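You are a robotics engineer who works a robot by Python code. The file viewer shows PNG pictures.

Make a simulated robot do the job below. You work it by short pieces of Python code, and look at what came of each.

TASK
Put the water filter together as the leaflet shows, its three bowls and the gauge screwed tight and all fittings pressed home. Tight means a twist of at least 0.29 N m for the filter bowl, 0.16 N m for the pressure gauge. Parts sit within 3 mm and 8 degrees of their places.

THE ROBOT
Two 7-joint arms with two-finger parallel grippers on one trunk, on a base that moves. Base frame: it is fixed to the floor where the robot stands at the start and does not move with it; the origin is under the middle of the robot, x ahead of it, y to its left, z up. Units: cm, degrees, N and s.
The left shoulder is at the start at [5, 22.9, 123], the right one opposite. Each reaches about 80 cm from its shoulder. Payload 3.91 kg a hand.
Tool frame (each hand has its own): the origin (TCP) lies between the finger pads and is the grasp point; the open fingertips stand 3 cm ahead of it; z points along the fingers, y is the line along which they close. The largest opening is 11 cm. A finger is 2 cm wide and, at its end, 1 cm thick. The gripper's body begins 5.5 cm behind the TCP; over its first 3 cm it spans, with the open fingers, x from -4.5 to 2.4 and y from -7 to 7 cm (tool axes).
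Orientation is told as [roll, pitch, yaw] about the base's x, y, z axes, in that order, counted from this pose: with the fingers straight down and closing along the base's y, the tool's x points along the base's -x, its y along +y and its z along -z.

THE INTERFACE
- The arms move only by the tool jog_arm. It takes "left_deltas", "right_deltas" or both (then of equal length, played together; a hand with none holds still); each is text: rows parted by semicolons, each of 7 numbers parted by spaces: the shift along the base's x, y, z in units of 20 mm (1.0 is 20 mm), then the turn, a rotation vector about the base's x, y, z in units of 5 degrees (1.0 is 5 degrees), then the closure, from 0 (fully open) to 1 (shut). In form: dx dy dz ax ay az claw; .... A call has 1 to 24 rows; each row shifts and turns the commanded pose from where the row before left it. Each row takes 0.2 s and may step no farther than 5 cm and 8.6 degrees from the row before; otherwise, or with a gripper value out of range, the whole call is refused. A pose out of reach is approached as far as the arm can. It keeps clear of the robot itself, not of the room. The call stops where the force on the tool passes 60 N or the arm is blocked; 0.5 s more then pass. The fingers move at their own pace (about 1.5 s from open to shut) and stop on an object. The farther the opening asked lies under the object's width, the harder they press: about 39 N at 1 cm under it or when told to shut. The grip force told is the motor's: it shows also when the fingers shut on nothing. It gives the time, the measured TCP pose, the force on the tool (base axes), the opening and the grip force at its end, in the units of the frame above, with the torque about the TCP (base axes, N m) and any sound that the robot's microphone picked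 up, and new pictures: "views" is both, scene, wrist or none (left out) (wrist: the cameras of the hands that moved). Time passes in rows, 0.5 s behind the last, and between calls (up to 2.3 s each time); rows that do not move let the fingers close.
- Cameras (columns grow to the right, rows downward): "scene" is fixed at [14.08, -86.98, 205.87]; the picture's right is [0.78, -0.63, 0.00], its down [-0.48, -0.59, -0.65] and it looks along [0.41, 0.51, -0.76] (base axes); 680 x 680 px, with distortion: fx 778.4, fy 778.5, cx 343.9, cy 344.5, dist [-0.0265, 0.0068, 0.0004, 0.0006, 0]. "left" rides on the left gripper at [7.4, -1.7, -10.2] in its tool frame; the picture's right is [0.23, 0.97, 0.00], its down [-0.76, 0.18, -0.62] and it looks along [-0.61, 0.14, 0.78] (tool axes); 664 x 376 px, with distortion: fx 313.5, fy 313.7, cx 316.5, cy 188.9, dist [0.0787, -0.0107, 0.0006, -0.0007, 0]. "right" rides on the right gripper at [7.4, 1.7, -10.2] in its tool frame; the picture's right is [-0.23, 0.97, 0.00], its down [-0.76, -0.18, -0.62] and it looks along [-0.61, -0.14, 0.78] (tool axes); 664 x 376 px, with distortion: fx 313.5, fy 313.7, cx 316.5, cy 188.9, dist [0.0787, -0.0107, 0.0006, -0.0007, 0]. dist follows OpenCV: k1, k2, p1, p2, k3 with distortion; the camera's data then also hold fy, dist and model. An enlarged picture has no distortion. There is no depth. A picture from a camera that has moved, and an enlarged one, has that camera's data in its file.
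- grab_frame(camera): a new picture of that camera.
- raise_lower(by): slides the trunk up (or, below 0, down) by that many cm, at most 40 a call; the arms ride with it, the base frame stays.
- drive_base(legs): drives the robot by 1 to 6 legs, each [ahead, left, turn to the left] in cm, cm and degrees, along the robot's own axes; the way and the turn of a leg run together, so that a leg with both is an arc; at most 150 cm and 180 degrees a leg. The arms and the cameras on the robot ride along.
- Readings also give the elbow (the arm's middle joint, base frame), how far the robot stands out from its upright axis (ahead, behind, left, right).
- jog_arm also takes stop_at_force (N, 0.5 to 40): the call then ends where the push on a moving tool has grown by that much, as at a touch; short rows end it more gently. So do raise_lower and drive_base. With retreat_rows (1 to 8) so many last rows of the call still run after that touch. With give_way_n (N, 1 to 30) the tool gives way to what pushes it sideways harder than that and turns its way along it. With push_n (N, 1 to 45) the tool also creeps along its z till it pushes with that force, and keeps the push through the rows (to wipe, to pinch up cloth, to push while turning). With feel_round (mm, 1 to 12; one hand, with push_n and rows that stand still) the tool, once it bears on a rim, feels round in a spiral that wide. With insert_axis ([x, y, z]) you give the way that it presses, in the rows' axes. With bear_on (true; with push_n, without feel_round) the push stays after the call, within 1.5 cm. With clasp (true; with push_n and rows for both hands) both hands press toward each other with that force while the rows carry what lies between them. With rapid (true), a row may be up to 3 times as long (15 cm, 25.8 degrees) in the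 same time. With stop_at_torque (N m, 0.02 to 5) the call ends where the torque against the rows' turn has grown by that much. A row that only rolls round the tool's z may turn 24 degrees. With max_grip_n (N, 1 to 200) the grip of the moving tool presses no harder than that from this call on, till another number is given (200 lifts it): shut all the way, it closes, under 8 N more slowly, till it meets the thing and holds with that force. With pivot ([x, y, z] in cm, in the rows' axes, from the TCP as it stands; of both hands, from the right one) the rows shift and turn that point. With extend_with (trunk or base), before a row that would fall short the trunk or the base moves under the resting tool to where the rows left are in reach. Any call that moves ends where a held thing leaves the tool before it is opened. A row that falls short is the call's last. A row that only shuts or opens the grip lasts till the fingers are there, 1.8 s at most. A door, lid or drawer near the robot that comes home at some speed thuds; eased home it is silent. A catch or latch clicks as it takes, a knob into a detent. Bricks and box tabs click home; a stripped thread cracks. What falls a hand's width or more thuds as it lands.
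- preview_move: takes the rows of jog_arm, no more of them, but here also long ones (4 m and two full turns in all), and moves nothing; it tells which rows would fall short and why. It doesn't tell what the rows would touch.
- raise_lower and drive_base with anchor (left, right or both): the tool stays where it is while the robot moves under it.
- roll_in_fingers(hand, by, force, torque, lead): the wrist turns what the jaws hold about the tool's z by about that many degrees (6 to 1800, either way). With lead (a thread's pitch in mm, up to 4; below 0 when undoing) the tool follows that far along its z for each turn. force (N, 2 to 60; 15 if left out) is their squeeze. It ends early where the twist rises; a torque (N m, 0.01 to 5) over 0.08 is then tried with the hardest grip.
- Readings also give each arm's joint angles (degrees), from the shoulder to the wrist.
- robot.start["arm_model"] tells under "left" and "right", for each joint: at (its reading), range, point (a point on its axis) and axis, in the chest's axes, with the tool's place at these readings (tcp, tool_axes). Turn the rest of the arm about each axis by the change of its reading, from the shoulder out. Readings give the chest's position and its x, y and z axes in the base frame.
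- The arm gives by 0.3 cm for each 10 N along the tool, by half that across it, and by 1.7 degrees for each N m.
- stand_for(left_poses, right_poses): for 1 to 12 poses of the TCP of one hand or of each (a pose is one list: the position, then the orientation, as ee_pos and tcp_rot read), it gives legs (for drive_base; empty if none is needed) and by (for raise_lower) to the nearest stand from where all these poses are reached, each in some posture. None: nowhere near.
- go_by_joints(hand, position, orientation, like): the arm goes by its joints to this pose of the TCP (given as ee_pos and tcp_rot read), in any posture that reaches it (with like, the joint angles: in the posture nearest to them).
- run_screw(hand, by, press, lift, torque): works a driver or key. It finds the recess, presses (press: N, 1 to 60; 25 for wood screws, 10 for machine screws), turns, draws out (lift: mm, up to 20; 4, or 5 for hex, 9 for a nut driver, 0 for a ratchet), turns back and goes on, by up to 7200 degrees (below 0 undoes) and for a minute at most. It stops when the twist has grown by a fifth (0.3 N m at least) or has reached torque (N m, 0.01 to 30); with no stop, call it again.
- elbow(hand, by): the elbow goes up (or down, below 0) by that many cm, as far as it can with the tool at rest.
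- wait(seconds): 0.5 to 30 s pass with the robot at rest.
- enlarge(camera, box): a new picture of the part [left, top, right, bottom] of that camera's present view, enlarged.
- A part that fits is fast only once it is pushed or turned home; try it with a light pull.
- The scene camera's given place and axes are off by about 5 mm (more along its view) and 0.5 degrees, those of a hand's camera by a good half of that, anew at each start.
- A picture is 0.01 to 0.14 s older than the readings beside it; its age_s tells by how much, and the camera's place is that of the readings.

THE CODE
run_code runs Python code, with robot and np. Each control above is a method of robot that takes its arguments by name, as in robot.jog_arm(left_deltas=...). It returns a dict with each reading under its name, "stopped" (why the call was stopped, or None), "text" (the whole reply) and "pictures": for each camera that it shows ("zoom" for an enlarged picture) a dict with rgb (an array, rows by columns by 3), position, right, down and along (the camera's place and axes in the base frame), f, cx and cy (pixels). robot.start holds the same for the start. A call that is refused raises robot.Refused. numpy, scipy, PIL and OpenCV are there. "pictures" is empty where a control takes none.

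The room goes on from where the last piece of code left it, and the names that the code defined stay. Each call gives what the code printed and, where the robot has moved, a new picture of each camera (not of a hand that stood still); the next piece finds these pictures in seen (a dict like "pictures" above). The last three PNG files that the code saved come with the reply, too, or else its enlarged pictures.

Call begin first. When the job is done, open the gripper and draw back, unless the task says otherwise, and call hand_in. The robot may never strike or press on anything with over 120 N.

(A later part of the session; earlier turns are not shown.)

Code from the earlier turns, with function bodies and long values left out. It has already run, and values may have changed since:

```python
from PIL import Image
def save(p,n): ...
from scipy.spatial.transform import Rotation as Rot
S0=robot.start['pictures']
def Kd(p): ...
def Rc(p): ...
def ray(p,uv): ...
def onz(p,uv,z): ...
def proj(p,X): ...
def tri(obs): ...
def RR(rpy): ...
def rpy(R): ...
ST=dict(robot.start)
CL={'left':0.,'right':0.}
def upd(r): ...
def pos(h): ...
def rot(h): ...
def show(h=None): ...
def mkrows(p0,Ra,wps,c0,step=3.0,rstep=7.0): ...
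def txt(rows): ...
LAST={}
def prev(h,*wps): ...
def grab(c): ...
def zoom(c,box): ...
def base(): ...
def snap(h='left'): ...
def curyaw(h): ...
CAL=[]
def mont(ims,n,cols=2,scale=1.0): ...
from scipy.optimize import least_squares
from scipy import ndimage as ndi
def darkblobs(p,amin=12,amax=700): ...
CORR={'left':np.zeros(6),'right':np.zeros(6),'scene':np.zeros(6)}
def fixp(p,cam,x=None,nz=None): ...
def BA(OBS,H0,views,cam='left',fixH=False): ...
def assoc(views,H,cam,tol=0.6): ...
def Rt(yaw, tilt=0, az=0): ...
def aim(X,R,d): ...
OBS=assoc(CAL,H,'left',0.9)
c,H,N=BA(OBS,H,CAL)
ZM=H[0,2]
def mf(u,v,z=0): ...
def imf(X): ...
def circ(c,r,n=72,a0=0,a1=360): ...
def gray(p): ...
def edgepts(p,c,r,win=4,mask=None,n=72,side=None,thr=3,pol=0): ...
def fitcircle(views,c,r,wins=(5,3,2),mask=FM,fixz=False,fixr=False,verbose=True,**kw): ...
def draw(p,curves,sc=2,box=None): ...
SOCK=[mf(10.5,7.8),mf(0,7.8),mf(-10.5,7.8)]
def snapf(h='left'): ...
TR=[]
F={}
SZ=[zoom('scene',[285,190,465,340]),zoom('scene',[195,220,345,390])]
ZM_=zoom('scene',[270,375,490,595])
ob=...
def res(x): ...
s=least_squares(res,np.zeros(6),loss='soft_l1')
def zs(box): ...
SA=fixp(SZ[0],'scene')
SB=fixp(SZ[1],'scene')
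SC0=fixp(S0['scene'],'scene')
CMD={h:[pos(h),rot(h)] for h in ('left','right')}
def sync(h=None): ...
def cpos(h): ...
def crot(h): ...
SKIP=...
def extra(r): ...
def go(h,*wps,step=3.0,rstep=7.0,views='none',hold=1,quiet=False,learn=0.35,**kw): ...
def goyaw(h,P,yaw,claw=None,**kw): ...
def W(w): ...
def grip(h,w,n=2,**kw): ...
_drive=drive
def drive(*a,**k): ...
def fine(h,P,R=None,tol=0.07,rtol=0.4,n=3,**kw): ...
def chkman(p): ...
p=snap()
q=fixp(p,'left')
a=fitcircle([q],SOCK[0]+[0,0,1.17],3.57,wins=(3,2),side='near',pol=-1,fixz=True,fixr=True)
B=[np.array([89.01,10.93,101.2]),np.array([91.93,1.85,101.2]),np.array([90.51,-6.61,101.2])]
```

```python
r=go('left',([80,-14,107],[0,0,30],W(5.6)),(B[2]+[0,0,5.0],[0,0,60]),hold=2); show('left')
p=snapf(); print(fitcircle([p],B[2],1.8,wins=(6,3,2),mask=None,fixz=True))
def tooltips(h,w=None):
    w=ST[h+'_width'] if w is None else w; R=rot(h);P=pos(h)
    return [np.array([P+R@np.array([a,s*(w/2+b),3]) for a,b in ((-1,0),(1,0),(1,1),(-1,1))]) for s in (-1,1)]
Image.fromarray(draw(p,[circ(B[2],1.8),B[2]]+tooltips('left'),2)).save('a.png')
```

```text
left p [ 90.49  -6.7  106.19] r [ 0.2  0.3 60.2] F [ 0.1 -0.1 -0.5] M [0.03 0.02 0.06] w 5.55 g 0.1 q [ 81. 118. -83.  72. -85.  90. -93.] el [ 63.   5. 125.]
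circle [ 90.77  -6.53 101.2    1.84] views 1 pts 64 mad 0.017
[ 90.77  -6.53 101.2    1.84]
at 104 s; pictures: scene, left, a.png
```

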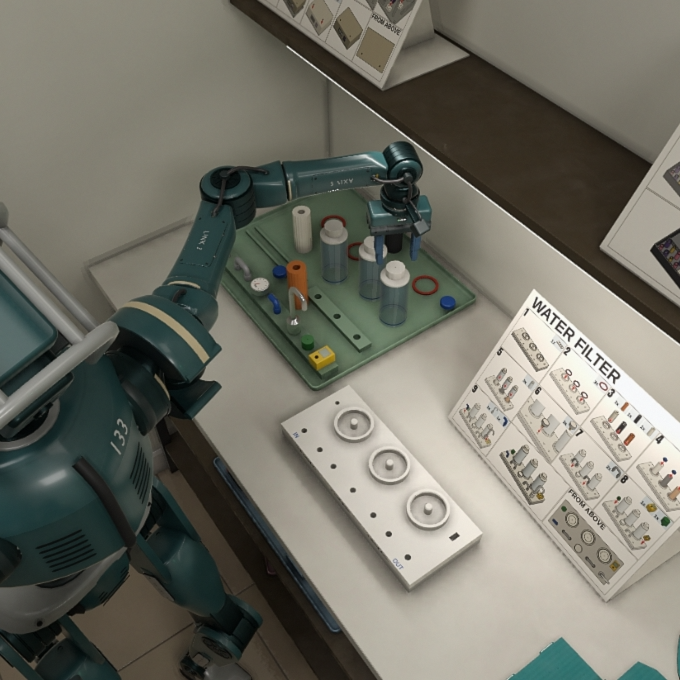

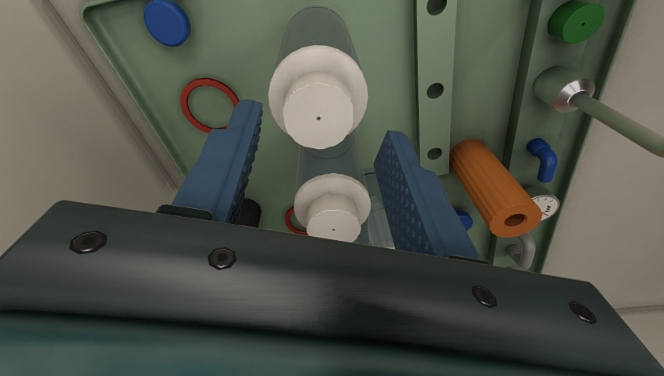

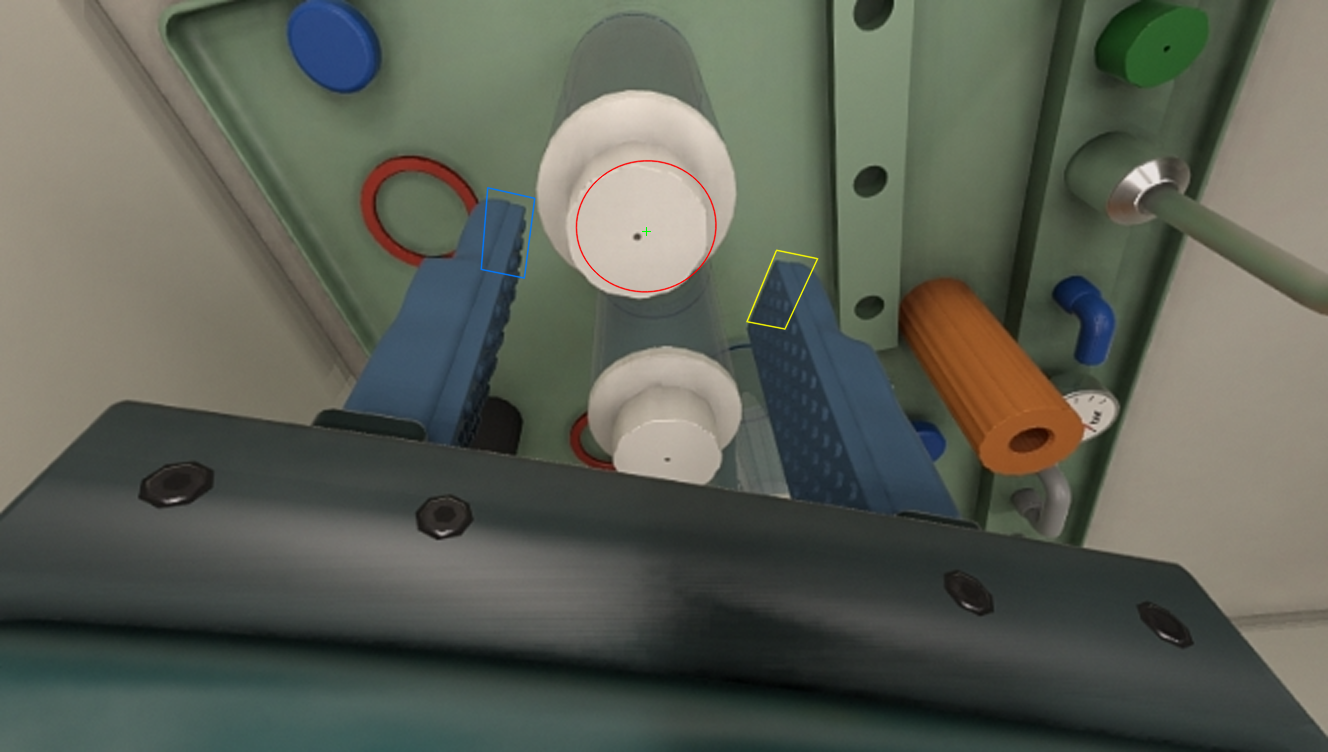

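```python
def zh(box,h='left'):
    f=snap(h); z=zoom(h,box); z['tcp']=f['tcp'];z['R']=f['R'];z['hand']=h; return fixp(z,h)
def zat(X,half=45,h='left'):
    q=snapf(h); u=proj(q,X); a=664/376
    x0=np.clip(u[0]-half*a,0,664-2*half*a); y0=np.clip(u[1]-half,0,376-2*half)
    return zh([x0,y0,x0+2*half*a,y0+2*half],h)
r=go('left',(cpos('left')+[0,0,0.8],None,W(1.0)),hold=6); show('left')
z=zat(pos('left')+rot('left')[:,2]*3,45); z0=fixp(z,'left',-CORR['left'])
im1=draw(z,tooltips('left')+[B[2]],1); im2=draw(z0,tooltips('left')+[B[2]],1)
r=grip('left',3.0,n=4); show('left')
z=zat(pos('left')+rot('left')[:,2]*3,45); im3=draw(z,tooltips('left')+[B[2]],1)
mont([im1,im2,im3],'a.png')
```

```text
left p [ 90.45  -6.59 107.11] r [ 0.2  0.3 60.2] F [ 0.   0.5 -0.7] M [-0.02 -0.02 -0.04] w 1.05 g 0.1 q [ 80. 118. -81.  72. -85.  92. -93.] el [ 63.   5. 125.]
left p [ 90.45  -6.59 107.11] r [ 0.2  0.3 60.2] F [-0.1 -0.1  0. ] M [-0.01 -0.02  0.02] w 2.99 g 0.0 q [ 80. 118. -81.  72. -85.  92. -93.] el [ 63.   5. 125.]
at 107 s; pictures: scene, left, a.png
```

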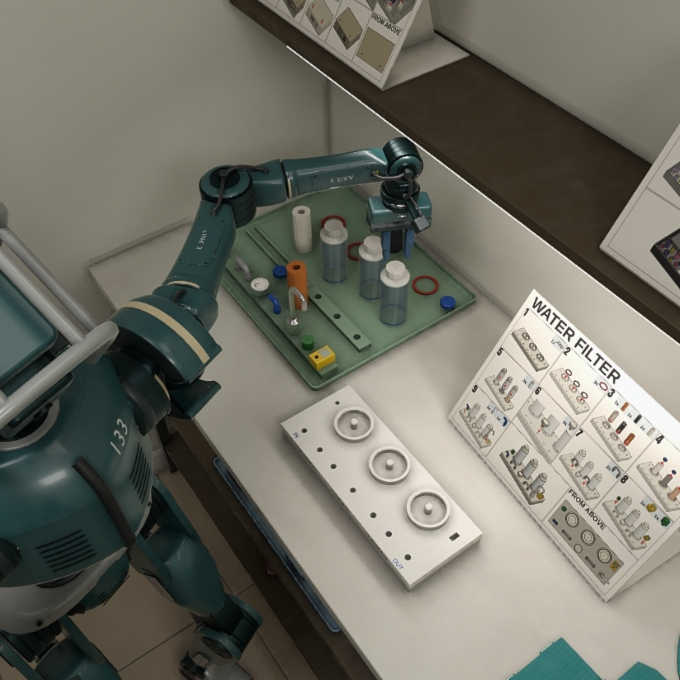

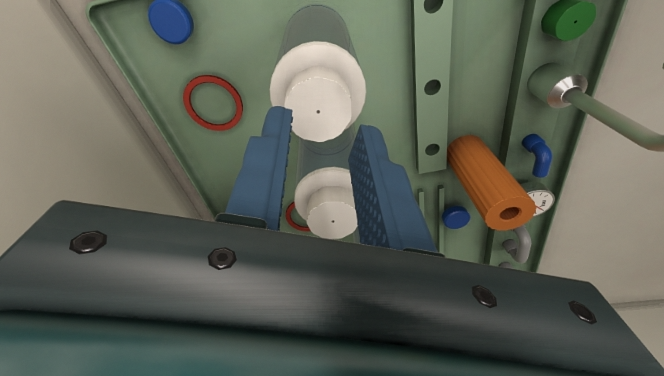

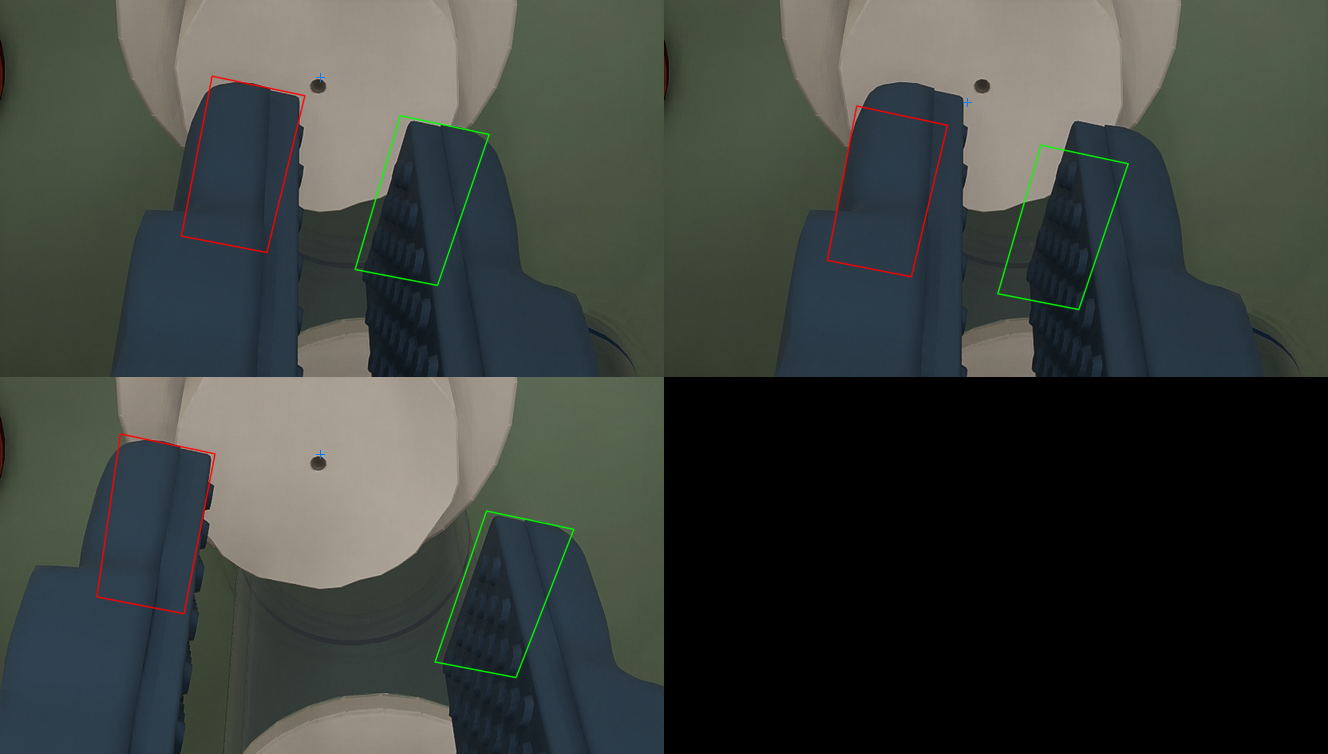

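```python
for q in CAL[:6]+CAL[-4:]:
    print((q['R'].T@(q['position']-q['tcp'])).round(3), Rot.from_matrix(q['R'].T@Rc(q)).as_rotvec(degrees=True), q['age_s'])
q=fixp(p,'left',-CORR['left']); print('p',(q['R'].T@(q['position']-q['tcp'])).round(3), Rot.from_matrix(q['R'].T@Rc(q)).as_rotvec(degrees=True), q['age_s'])
rr=robot.grab_frame(camera='left'); print(rr.keys()); 
p2=snapf(); print(fitcircle([p2],B[2],1.8,wins=(6,3,2),mask=None,fixz=True))
z=zat(pos('left')+rot('left')[:,2]*3,45)
print(onz(z,(318,86),101.2),onz(p2,(318,111.5),101.2), proj(p2,onz(z,(318,86),101.2)))
mont([draw(p2,tooltips('left')+[B[2]],4,[240,70,400,170]),draw(p,[B[2]],4,[240,70,400,170])],'a.png')
```

```text
[  7.34  -1.83 -10.18] [-32.53 -25.81  73.7 ] 0.049
[  7.43  -1.75 -10.06] [-32.49 -25.81  73.8 ] 0.049
[  7.38  -1.8  -10.28] [-32.56 -25.6   73.79] 0.047
[  7.44  -1.64 -10.17] [-32.51 -25.83  73.83] 0.046
[  7.45  -1.63 -10.29] [-32.48 -25.91  73.73] 0.045
[  7.54  -1.59 -10.14] [-32.51 -25.97  73.8 ] 0.027
[  7.25  -1.69 -10.07] [-32.45 -25.75  73.75] 0.04
[  7.25  -1.8  -10.18] [-32.33 -25.6   73.72] 0.038
[  7.52  -1.65 -10.27] [-32.46 -25.67  73.77] 0.053
[  7.36  -1.62 -10.25] [-32.37 -25.88  73.77] 0.052
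p [  7.24  -1.78 -10.22] [-32.47 -25.86  73.73] 0.054
dict_keys(['stopped', 'text', 'taken', 'pictures'])
circle [ 90.6   -6.53 101.2    1.84] views 1 pts 55 mad 0.019
[ 90.6   -6.53 101.2    1.84]
[ 90.58  -6.5  101.2 ] [ 90.58  -6.51 101.2 ] [318.16 111.67]
at 107 s; pictures: a.png
```

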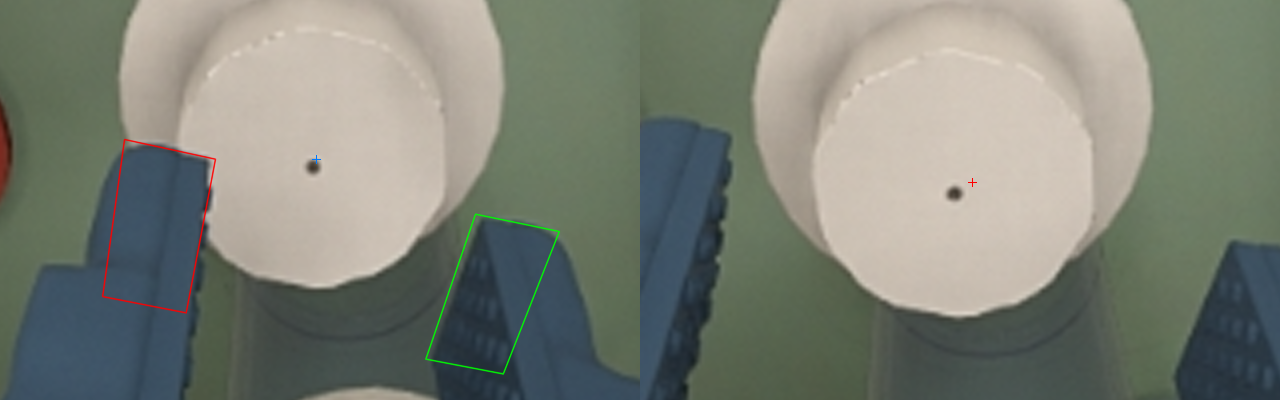

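```python
TC={'left':(np.mean([q['R'].T@(q['position']-q['tcp']) for q in CAL],0),Rot.from_matrix([q['R'].T@Rc(q) for q in CAL]).mean().as_matrix())}
print(TC['left'][0],TC['left'][1].T)
def viatool(q):
    t,Rm=TC[q['hand']]; z=dict(q); z['position']=q['tcp']+q['R']@t; z['right'],z['down'],z['along']=(q['R']@Rm).T; return z
E=[]
for k,q in enumerate(CAL):
    ob=[o for o in OBS if o[0]==k]
    if not ob: continue
    uv=np.array([o[2] for o in ob]); X=H[[o[1] for o in ob]]
    a=(onz(fixp(q,'left'),uv,ZM)-X).mean(0)[:2]; b=(onz(fixp(viatool(q),'left'),uv,ZM)-X).mean(0)[:2]
    E.append(np.r_[a,b])
E=np.array(E); print(E.round(2)); print(E.std(0).round(3),((E[:,:2]+E[:,2:])/2).std(0).round(3))
```

```text
[  7.4   -1.71 -10.18] [[ 0.23  0.97  0.  ]
 [-0.76  0.18 -0.62]
 [-0.61  0.14  0.78]]
[[ 0.01  0.03 -0.1  -0.05]
 [-0.01 -0.05 -0.08  0.04]
 [-0.05  0.04 -0.04  0.01]
 [ 0.06 -0.01  0.1  -0.08]
 [ 0.02 -0.05 -0.04 -0.03]
 [ 0.02  0.01 -0.06 -0.1 ]
 [ 0.02  0.01 -0.01  0.07]
 [-0.04 -0.06  0.02 -0.06]
 [ 0.05  0.03  0.01  0.02]
 [-0.02  0.08 -0.04 -0.02]
 [ 0.08 -0.01  0.09 -0.04]
 [ 0.08 -0.02  0.02  0.  ]
 [ 0.01  0.17 -0.04 -0.09]
 [ 0.02  0.01 -0.09 -0.04]
 [-0.01 -0.01 -0.08  0.09]
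 [ 0.05 -0.03 -0.02  0.15]
 [ 0.09  0.04 -0.07  0.03]
 [-0.11  0.03  0.06 -0.07]
 [-0.07 -0.08  0.09 -0.02]
 [-0.13  0.02 -0.01 -0.08]
 [ 0.06  0.02  0.06 -0.03]
 [-0.09 -0.06 -0.15  0.03]
 [ 0.    0.02  0.16 -0.09]
 [-0.04  0.09 -0.1   0.07]]
[0.06 0.05 0.07 0.06] [0.05 0.04]
at 107 s; pictures: none, as the robot has not moved
```

```python
def avgp(q):
    z=viatool(q); w=dict(q); w['position']=(np.array(q['position'])+z['position'])/2
    Rm=Rot.from_matrix([Rc(q),Rc(z)]).mean().as_matrix(); w['right'],w['down'],w['along']=Rm.T; return w
def snapf(h='left'): return fixp(avgp(snap(h)),h)
def snapt(h='left'): return fixp(viatool(snap(h)),h)
def zh(box,h='left',mode=viatool):
    z=zoom(h,box); z['tcp']=pos(h).copy();z['R']=rot(h).copy();z['hand']=h; return fixp(mode(z),h)
def zat(X,half=45,h='left',mode=viatool):
    t,Rm=TC[h]; q=dict(S0[h]); q.update(tcp=pos(h),R=rot(h),hand=h); q=fixp(viatool(q),h)
    u=proj(q,X); a=664/376
    x0=np.clip(u[0]-half*a,0,664-2*half*a); y0=np.clip(u[1]-half,0,376-2*half)
    return zh([x0,y0,x0+2*half*a,y0+2*half],h,mode)
B[2]=np.array([90.57,-6.55,101.2])
grip('left',5.4,n=3)
r=go('left',(B[2]+[0,0,1.6],[0,0,60]),step=1.0,stop_at_force=6); show('left')
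r=go('left',(None,None,1.0),hold=3,max_grip_n=15,learn=0); show('left')
r=go('left',(cpos('left')+[0,0,3.0],),step=1.0,hold=3); show('left')
```

```text
left p [ 90.5   -6.47 102.69] r [ 0.2  0.3 60.2] F [ 0.4  0.4 -0.6] M [-0.02  0.01 -0.01] w 5.36 g 0.0 q [ 82. 117. -89.  72. -84.  85. -94.] el [ 63.   5. 124.]
left p [ 90.41  -6.44 102.83] r [-0.1 -0.2 60.2] F [1.2 0.3 2.3] M [-0.01 -0.05  0.  ] w 3.73 g 14.0 q [ 82. 118. -89.  72. -84.  85. -93.] el [ 63.   5. 124.]
left p [ 90.4   -6.58 105.67] r [ 0.  -0.2 60.2] F [-0.7 -0.3 -0.7] M [-0.02 -0.01 -0.01] w 3.73 g 14.3 q [ 79. 118. -84.  72. -84.  88. -93.] el [ 63.   5. 125.]
at 114 s; pictures: scene, left
```

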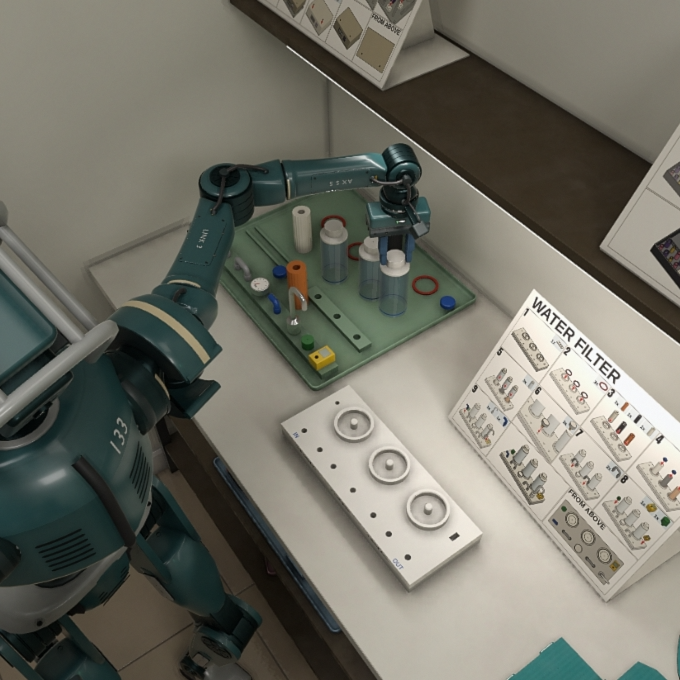

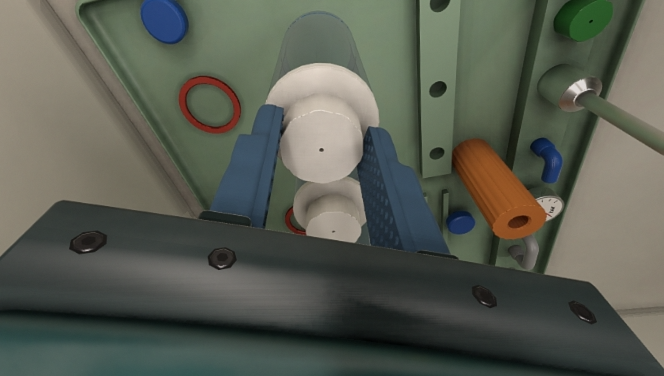

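```python
BS=[np.array([52.5,-63.0]),np.array([60.5,-63.5]),np.array([68.5,-64.0])]
def setdown(h,z_hi,z_lo,f=3,step=0.25):
    p=cpos(h)
    if p[2]>z_hi+0.05: go(h,([p[0],p[1],z_hi],),step=1.5)
    return go(h,([p[0],p[1],z_lo],),step=step,stop_at_force=f,hold=0,learn=0)
path=[([86,-17,106],[0,0,50]),([78,-20,111],[0,0,40]),([69,-32,111],[0,0,30]),([67,-52,110],[0,0,10]),([68.5,-64,106],[0,0,0])]
print(prev('left',*path,([68.5,-64,102],)))
r=go('left',*path,step=2.5); show('left')
```

```text
every row is in reach
left p [ 68.66 -63.95 105.97] r [-0.2 -0.2 -0.1] F [-0.7 -0.7 -0.9] M [ 0.03  0.02 -0.02] w 3.73 g 13.6 q [  83.   38.  -70.   53. -104.   98.  -95.] el [ 65. -35. 121.]
at 121 s; pictures: scene, left
```

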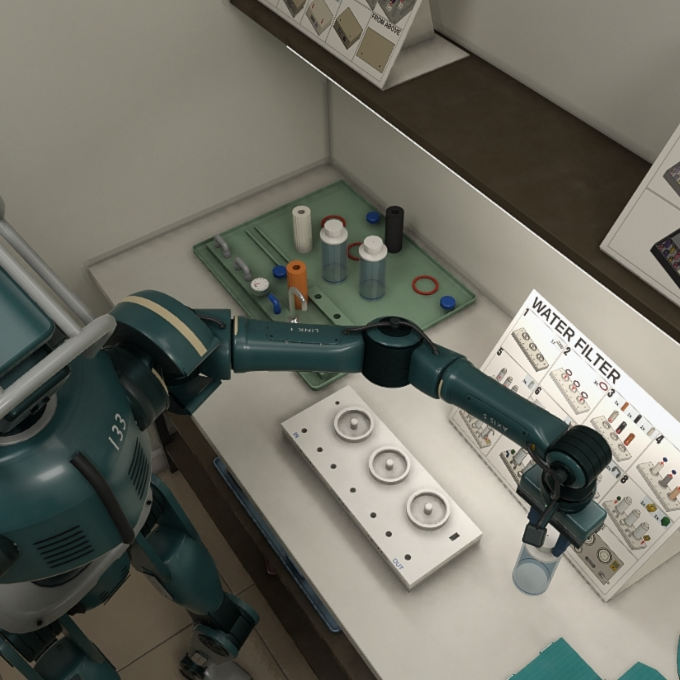

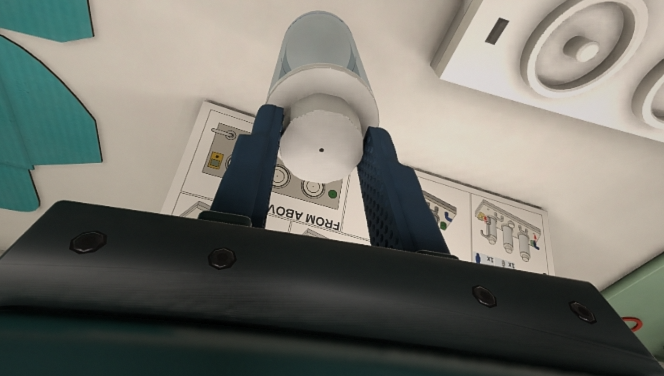

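```python
r=setdown('left',103.4,101.6,f=3,step=0.15); show('left')
if r['stopped']:
    grip('left',5.4,n=3); show('left')
    r=go('left',(cpos('left')+[0,0,5.5],),step=1.5); show('left')
```

```text
>> stopped in row 9 (left hand): the force on the tool changed by as much as was asked; the commanded pose now lies on the row's line, as far along as the tool got
left p [ 68.61 -64.04 102.46] r [-0.2 -0.2 -0.1] F [ 0.2 -0.2  0.1] M [ 0.01 -0.03 -0.02] w 3.73 g 13.6 q [  79.   38.  -71.   53. -105.   95.  -95.] el [ 64. -34. 119.]
left p [ 68.62 -64.06 102.47] r [ 0.1  0.1 -0.2] F [ 0.4  0.  -0.7] M [-0.02  0.01 -0.02] w 5.43 g 0.0 q [  79.   37.  -71.   52. -104.   95.  -95.] el [ 64. -34. 120.]
left p [ 68.69 -64.18 107.97] r [ 0.1  0.1 -0.2] F [-0.5 -0.8  0.5] M [ 0.   -0.02  0.03] w 5.43 g 0.1 q [  85.   37.  -70.   51. -104.  101.  -96.] el [ 64. -34. 122.]
at 127 s; pictures: scene, left
```

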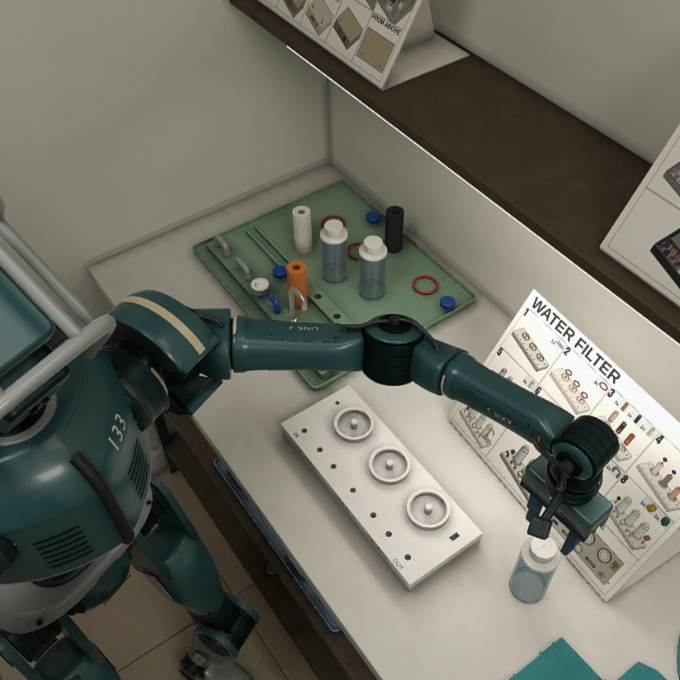

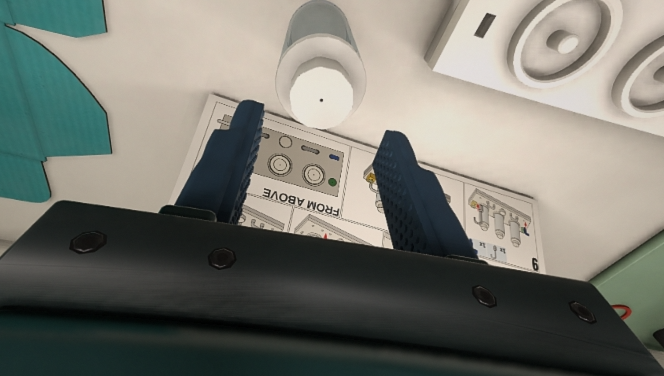

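```python
r=go('left',([68,-52,110],[0,0,0],0.0),hold=4)
z=zoom('left',[60,60,400,252]); Image.fromarray(z['rgb'][::-1,::-1]).save('a.png')
def knob(Bk):
    p=snapf(); c=fitcircle([p],Bk,1.84,wins=(6,3,2),mask=None,fixz=True); return c
def fetch_bowl(k,yaw):
    r=go('left',([70,-32,109],[0,0,30],W(5.4)),([82,-14,107],[0,0,50]),(B[k]+[0,0,5.2],[0,0,yaw]),hold=2); show('left')
    c=knob(B[k]); 
    assert np.linalg.norm(c[:2]-B[k][:2])<0.5 and abs(c[3]-1.84)<0.1
    B[k][:2]=(c[:2]*2+B[k][:2])/3
    r=go('left',(B[k]+[0,0,1.6],),step=1.0,stop_at_force=6); assert not r['stopped']
    r=go('left',(None,None,1.0),hold=3,max_grip_n=15,learn=0); show('left')
    r=go('left',(cpos('left')+[0,0,3.0],),step=1.0,hold=2); show('left')
fetch_bowl(1,80)
```

```text
left p [ 92.05   1.97 106.33] r [ 0.   0.3 80.4] F [-0.5 -0.4  0.6] M [0.   0.01 0.  ] w 5.4 g 0.2 q [ 73. 120. -87.  58. -77.  85. -89.] el [ 62.   6. 128.]
circle [ 92.14   1.84 101.2    1.83] views 1 pts 63 mad 0.018
left p [ 92.2    1.82 102.8 ] r [ 0.1  0.4 80.3] F [ 0.  -0.3 -0.2] M [-0.01  0.   -0.03] w 3.61 g 14.6 q [ 79. 118. -95.  58. -78.  81. -89.] el [ 63.   5. 126.]
left p [ 92.07   1.94 105.87] r [ 0.   0.2 80.4] F [ 0.3  1.  -0.9] M [0.02 0.01 0.02] w 3.61 g 14.2 q [ 76. 120. -87.  58. -79.  86. -89.] el [ 62.   5. 126.]
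at 139 s; pictures: scene, left, a.png
```

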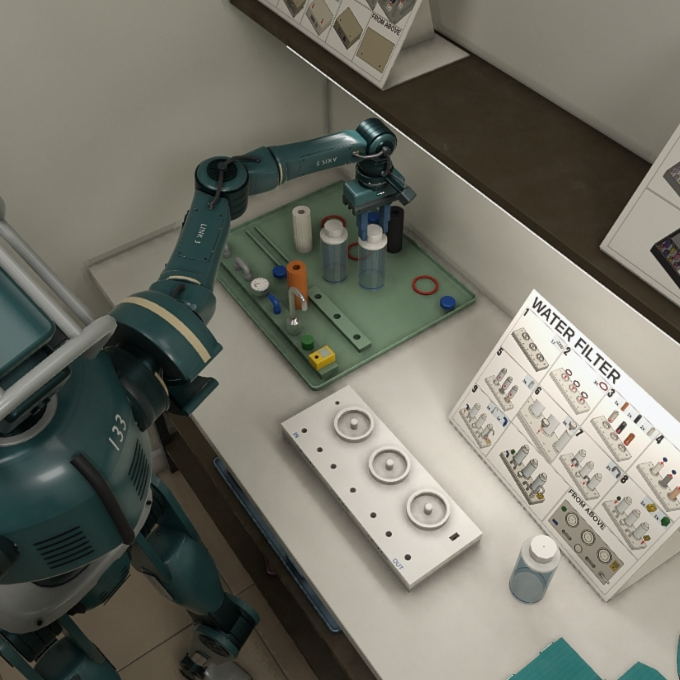

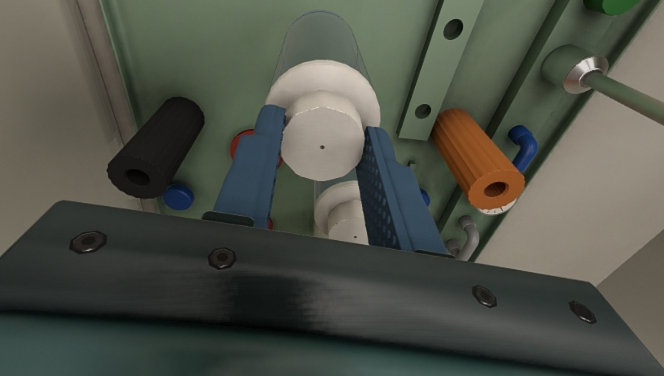

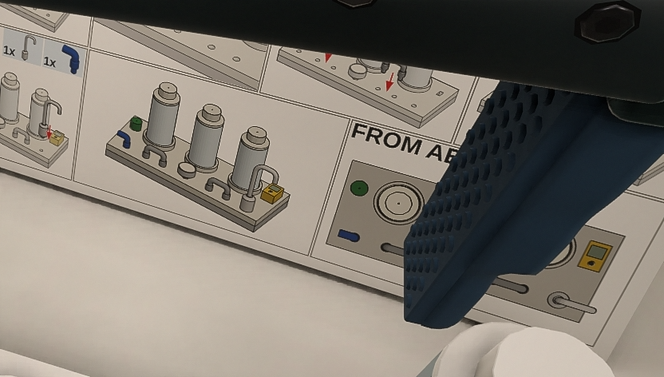

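```python
def stage_bowl(xy,pre=[]):
    path=pre+[([90,-7,106],[0,0,60]),([86,-17,106],[0,0,50]),([78,-20,111],[0,0,40]),([68,-32,111],[0,0,30]),([xy[0],-54,110],[0,0,0]),([xy[0],xy[1],107],[0,0,0])]
    r=go('left',*path,step=2.5); assert not r['stopped']
    r=setdown('left',103.2,101.6,f=3,step=0.15); show('left'); assert r['stopped']
    grip('left',5.4,n=3)
    r=go('left',(cpos('left')+[0,0,5.5],),step=1.5); show('left')
stage_bowl(BS[1])
fetch_bowl(0,90)
```

```text
>> stopped in row 9 (left hand): the force on the tool changed by as much as was asked; the commanded pose now lies on the row's line, as far along as the tool got
left p [ 60.5  -63.37 102.56] r [ 0.  -0.1  0.1] F [-0.4  0.7  0.4] M [ 0.02 -0.02  0.04] w 3.61 g 14.0 q [  78.   39.  -72.   70. -102.   96.  -79.] el [ 64. -34. 119.]
left p [ 60.41 -63.35 107.98] r [-0.1 -0.1  0.2] F [ 0.  -0.1 -0.6] M [0. 0. 0.] w 5.4 g 0.1 q [  83.   38.  -71.   70. -100.  102.  -78.] el [ 64. -34. 121.]
left p [ 89.02  10.93 106.42] r [-0.1  0.2 89.7] F [-0.1  0.1 -0.2] M [-0.04  0.03 -0.03] w 5.4 g 0.0 q [ 78. 128. -91.  55. -77.  85. -91.] el [ 59.   9. 127.]
circle [ 89.06  10.76 101.2    1.84] views 1 pts 60 mad 0.023
left p [ 89.03  10.78 102.76] r [-0.1  0.2 89.7] F [ 0.5 -0.2  0.4] M [-0.01  0.02  0.02] w 3.7 g 12.4 q [ 82. 127. -97.  55. -78.  82. -91.] el [ 60.   9. 125.]
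left p [ 88.91  10.75 105.71] r [-0.1  0.2 89.7] F [-0.6  0.2 -0.8] M [0.02 0.01 0.  ] w 3.7 g 12.1 q [ 78. 128. -92.  56. -78.  85. -91.] el [ 59.   9. 127.]
at 164 s; pictures: scene, left
```

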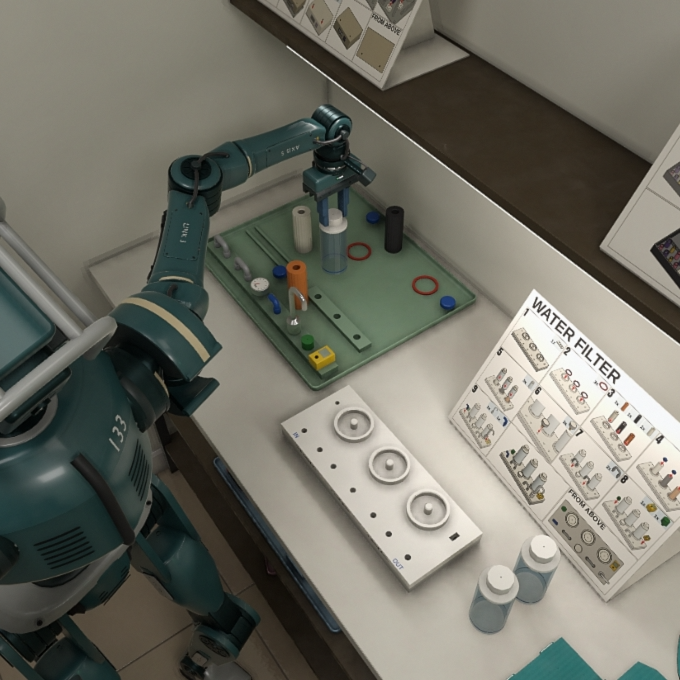

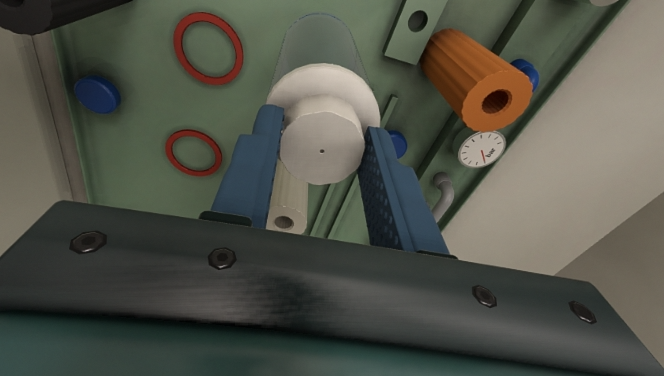

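```python
V1=snapf()
stage_bowl(BS[0],pre=[([90,2,106],[0,0,80])])
r=go('left',([60,-40,109],[0,0,0],W(7.5)))
SA=zs([300,195,465,325]); save(SA,'a.png')
RG=[]
for c0 in ([99.7,24.7,86.85],[98.0,13.5,86.85],[102.35,-3.84,86.85]):
    a=fitcircle([SA,V1,TR[3],TR[4],TR[5]][:2]+([TR[4],TR[5]] if c0[1]<0 else []),c0,2.28,wins=(5,3,2),side='near',mask=None)
    b=fitcircle([SA,V1]+([TR[4],TR[5]] if c0[1]<0 else []),c0,2.85,wins=(5,3,2),side='far',mask=None)
    RG.append((a+b)[:3]/2)
print(RG)
```

```text
>> stopped in row 8 (left hand): the force on the tool changed by as much as was asked; the commanded pose now lies on the row's line, as far along as the tool got
left p [ 52.61 -63.06 102.26] r [ 0.1 -0.1 -0.2] F [ 0.2 -0.5  0.9] M [ 0.07 -0.02  0.01] w 3.7 g 12.1 q [  80.   36.  -78.   80. -100.   95.  -65.] el [ 63. -35. 119.]
left p [ 52.46 -63.23 107.89] r [ 0.1 -0.1 -0.3] F [-0.1  0.1  1.8] M [-0.02 -0.02 -0.01] w 5.39 g 0.0 q [ 85.  35. -75.  79. -96. 101. -65.] el [ 63. -36. 122.]
no edges
circle [99.3  24.2  87.32  2.8 ] views 2 pts 45 mad 0.007
no edges
circle [97.77 13.34 87.44  2.79] views 2 pts 53 mad 0.007
circle [102.34  -3.81  86.9    2.3 ] views 3 pts 87 mad 0.041
circle [102.4   -3.82  86.68   2.88] views 3 pts 83 mad 0.022
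[array([ 94.99,  14.02, 101.56]), array([ 94.23,   8.59, 101.62]), array([102.37,  -3.82,  86.79])]
at 181 s; pictures: scene, left, a.png
```

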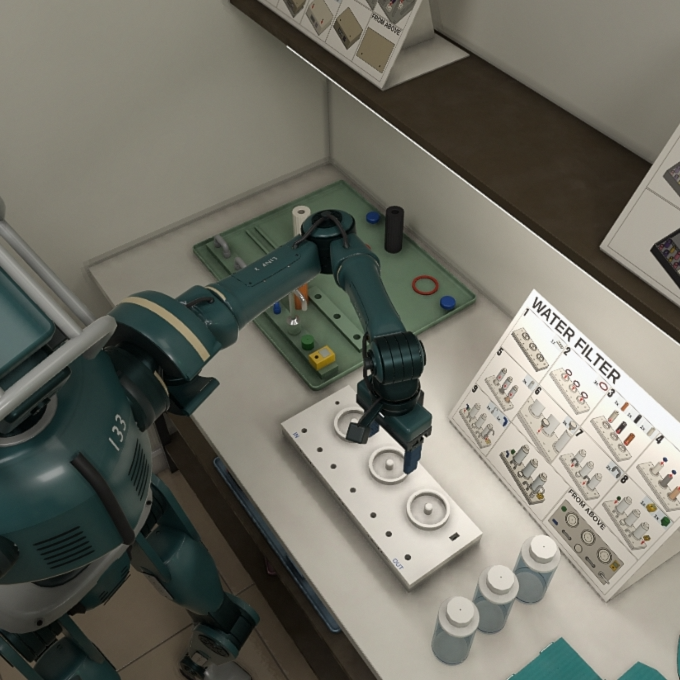

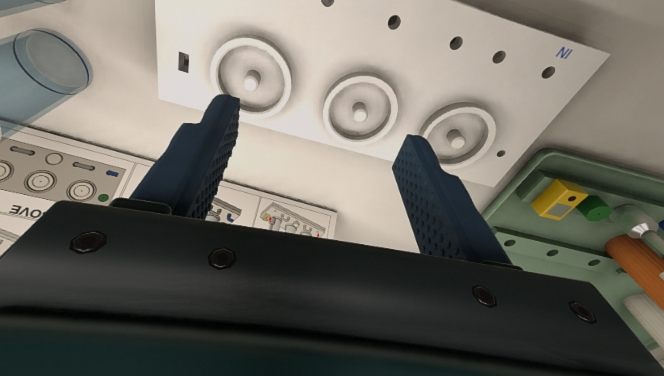

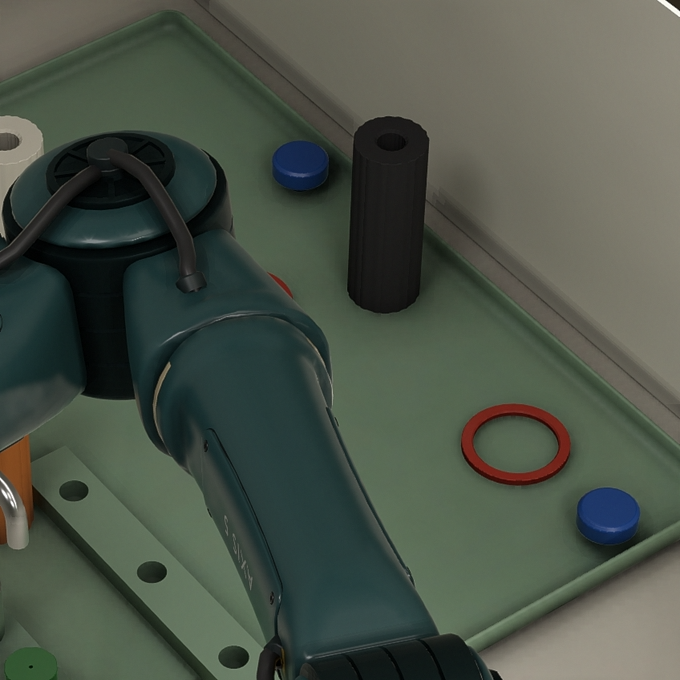

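```python
RG=[fitcircle([V1],c0,2.85,wins=(5,3,2),side='far',mask=None,fixz=True)[:3] for c0 in ([99.7,24.7,86.8],[98.0,13.5,86.8])]+[np.array([102.37,-3.82,86.8])]
r=drive(1.05,14.5)
ZT=86.45
def ringpose(c,R,zlow,ahead=0.5):
    # TCP such that the fingers' low corner is at height zlow, 'ahead' cm short of the ring's middle
    z=R[:,2]; e=R[:,0]*np.sign(R[2,0]+1e-9); hdir=np.array([e[0],e[1],0]); hdir/=np.linalg.norm(hdir)
    corner=np.array([c[0],c[1],zlow])-ahead*hdir
    return corner+e-3*z
RC=Rt(-3,10,-3)
P=ringpose(RG[2],RC,ZT)
print(P,prev('left',([82,-12,104],RC),(P+[-1,0,6],RC),(P,RC)))
```

```text
circle [99.46 24.57 86.8   2.85] views 1 pts 38 mad 0.006
circle [97.92 13.56 86.8   2.85] views 1 pts 38 mad 0.004
drive dt 1.8 None (array([ 17.52,  -3.35, 123.6 ]), np.float64(-72.07416449045337)) [17.22, -3.05, -72.2] [41.6, 29.5, 59.7, 52.9]
[102.33  -3.82  89.58] every row is in reach
at 182 s; pictures: scene, right, left
```

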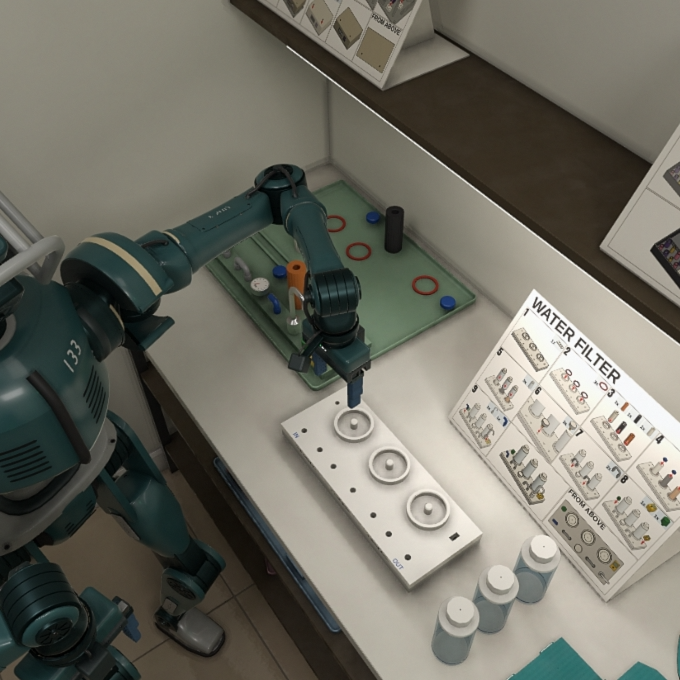

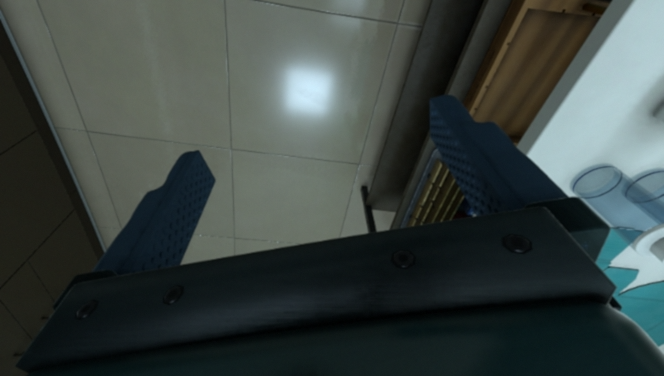

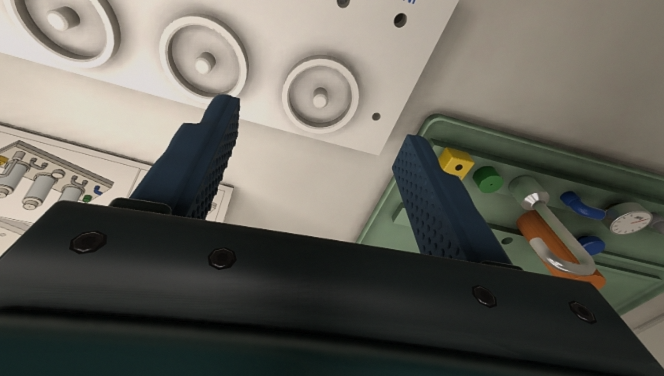

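```python
r=go('left',([82,-12,105],RC,W(7.0)),([94,-5,100],RC),(P+[-0.3,0,3],RC),hold=2); show('left')
def ringfit(c0,z=86.8,h='left',img=True,mode=viatool):
    q=zat([c0[0],c0[1],z],75,h,mode)
    # ring pixels by colour
    im=q['rgb'].astype(int); m=(im[...,0]>im[...,1]*1.7)&(im[...,0]>im[...,2]*1.7)&(im[...,0]>50)
    ys,xs=np.nonzero(ndi.binary_opening(m,iterations=2)); Q=onz(q,np.c_[xs,ys][::5],z-0.12)[:,:2]
    Q=Q[np.linalg.norm(Q-np.array(c0)[:2],axis=1)<4]
    s=least_squares(lambda x:np.linalg.norm(Q-x,axis=1)-2.57,np.array(c0)[:2]); c=np.r_[s.x,z]
    a=fitcircle([q],c,2.85,wins=(8,4,3),side='far',mask=None,fixz=True,fixr=True,verbose=False)
    b=fitcircle([q],c,2.28,wins=(8,4,3),side='near',mask=None,fixz=True,fixr=True,verbose=False)
    print('ring',c,a[:2],b[:2]); c=(a+b)[:3]/2
    if img: Image.fromarray(draw(q,[circ(c,2.85),circ(c,2.28),circ(c-[0,0,0.35],2.85)]+tooltips(h),2)).save('a.png')
    return c
c=ringfit(RG[2])
```

```text
left p [102.09  -3.55  92.55] r [ 0.2 -9.9 -3.1] F [-0.8 -0.2 -0.7] M [0.02 0.01 0.  ] w 7.02 g 0.0 q [  64.   84.  -97.   36.  -67.   60. -162.] el [ 71.   4. 121.]
ring [102.37  -3.88  86.8 ] [102.35  -3.87] [102.33  -3.91]
at 187 s; pictures: scene, left, a.png
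```

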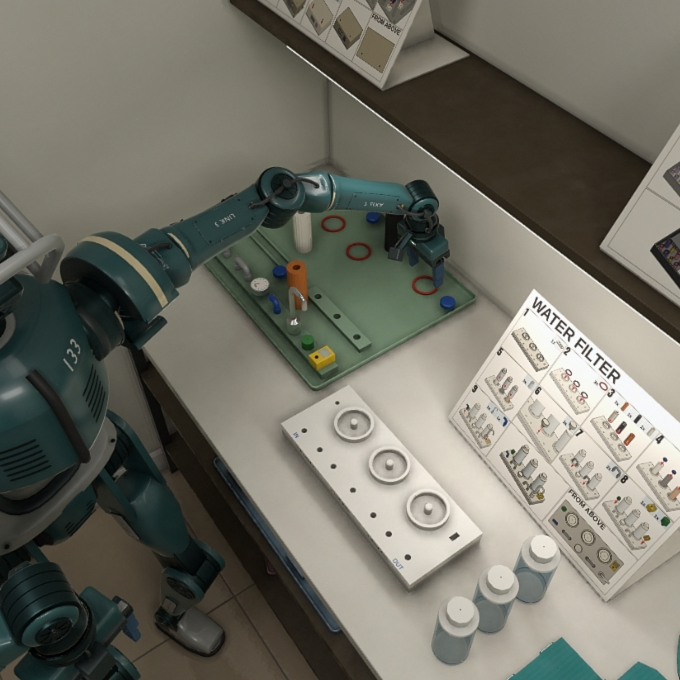

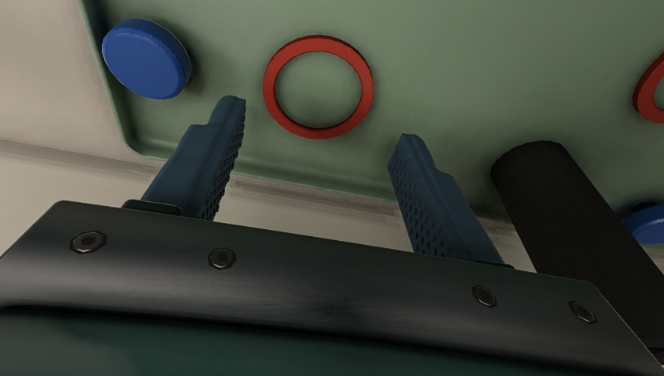

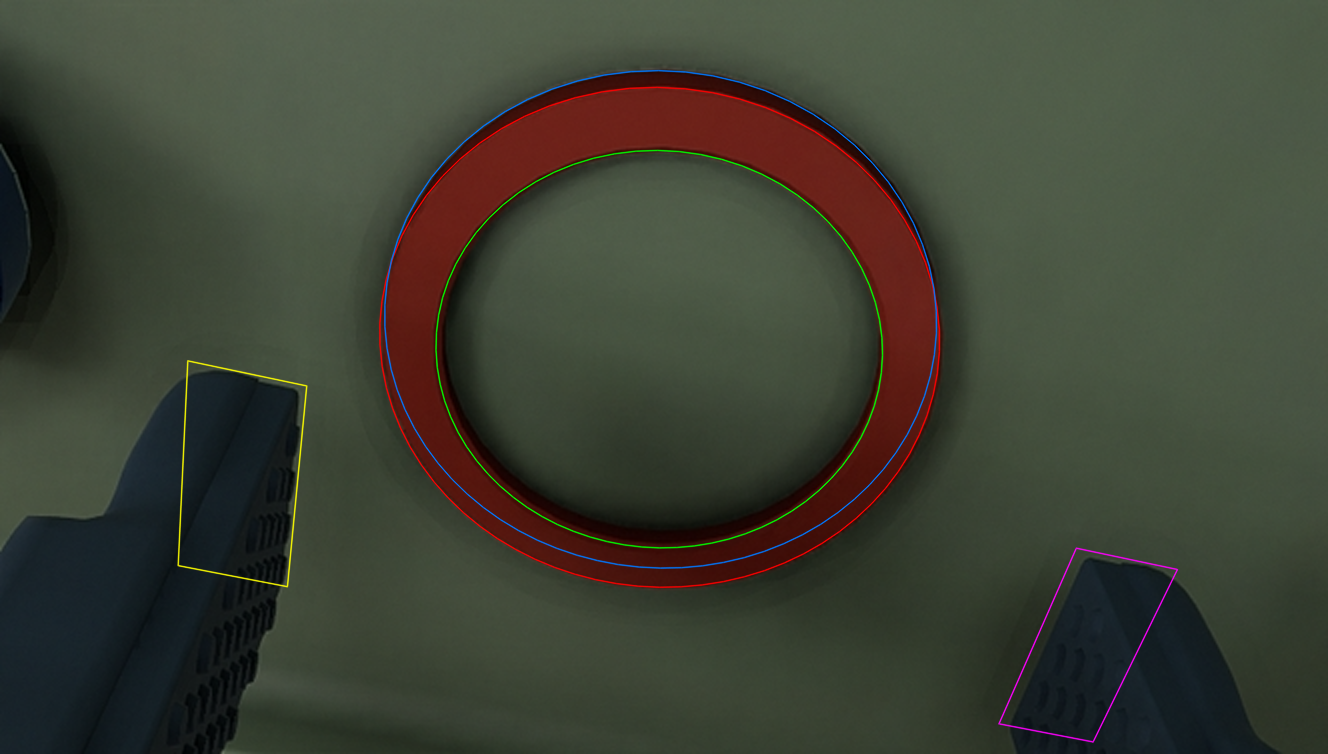

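```python
def rel(h,T): return cpos(h)+np.array(T)-pos(h)
T=rel('left',ringpose(c,RC,ZT))
r=go('left',(T+[0,0,0.6],RC),step=1.0,stop_at_force=4,learn=0); show('left')
r=go('left',(T+[0,0,-0.4],RC),step=0.08,stop_at_force=2.5,hold=0,learn=0); show('left')
print('low corner z',min(t[:,2].min() for t in tooltips('left')))
```

```text
left p [102.1   -3.92  90.33] r [ 0.2 -9.9 -3. ] F [ 0.9 -1.  -0.5] M [-0.01  0.04  0.01] w 7.02 g 0.0 q [  59.   80.  -97.   31.  -62.   58. -165.] el [ 72.   3. 120.]
  >> stopped in row 12 (left hand): the force on the tool changed by as much as was asked; the commanded pose now lies on the row's line, as far along as the tool got
left p [102.13  -4.01  89.45] r [  0.1 -10.   -3. ] F [-0.1  0.1  0.5] M [-0.01  0.    0.03] w 7.02 g 0.1 q [  57.   79.  -97.   29.  -60.   57. -166.] el [ 72.   2. 119.]
low corner z 86.3141812169319
at 191 s; pictures: scene, left
```

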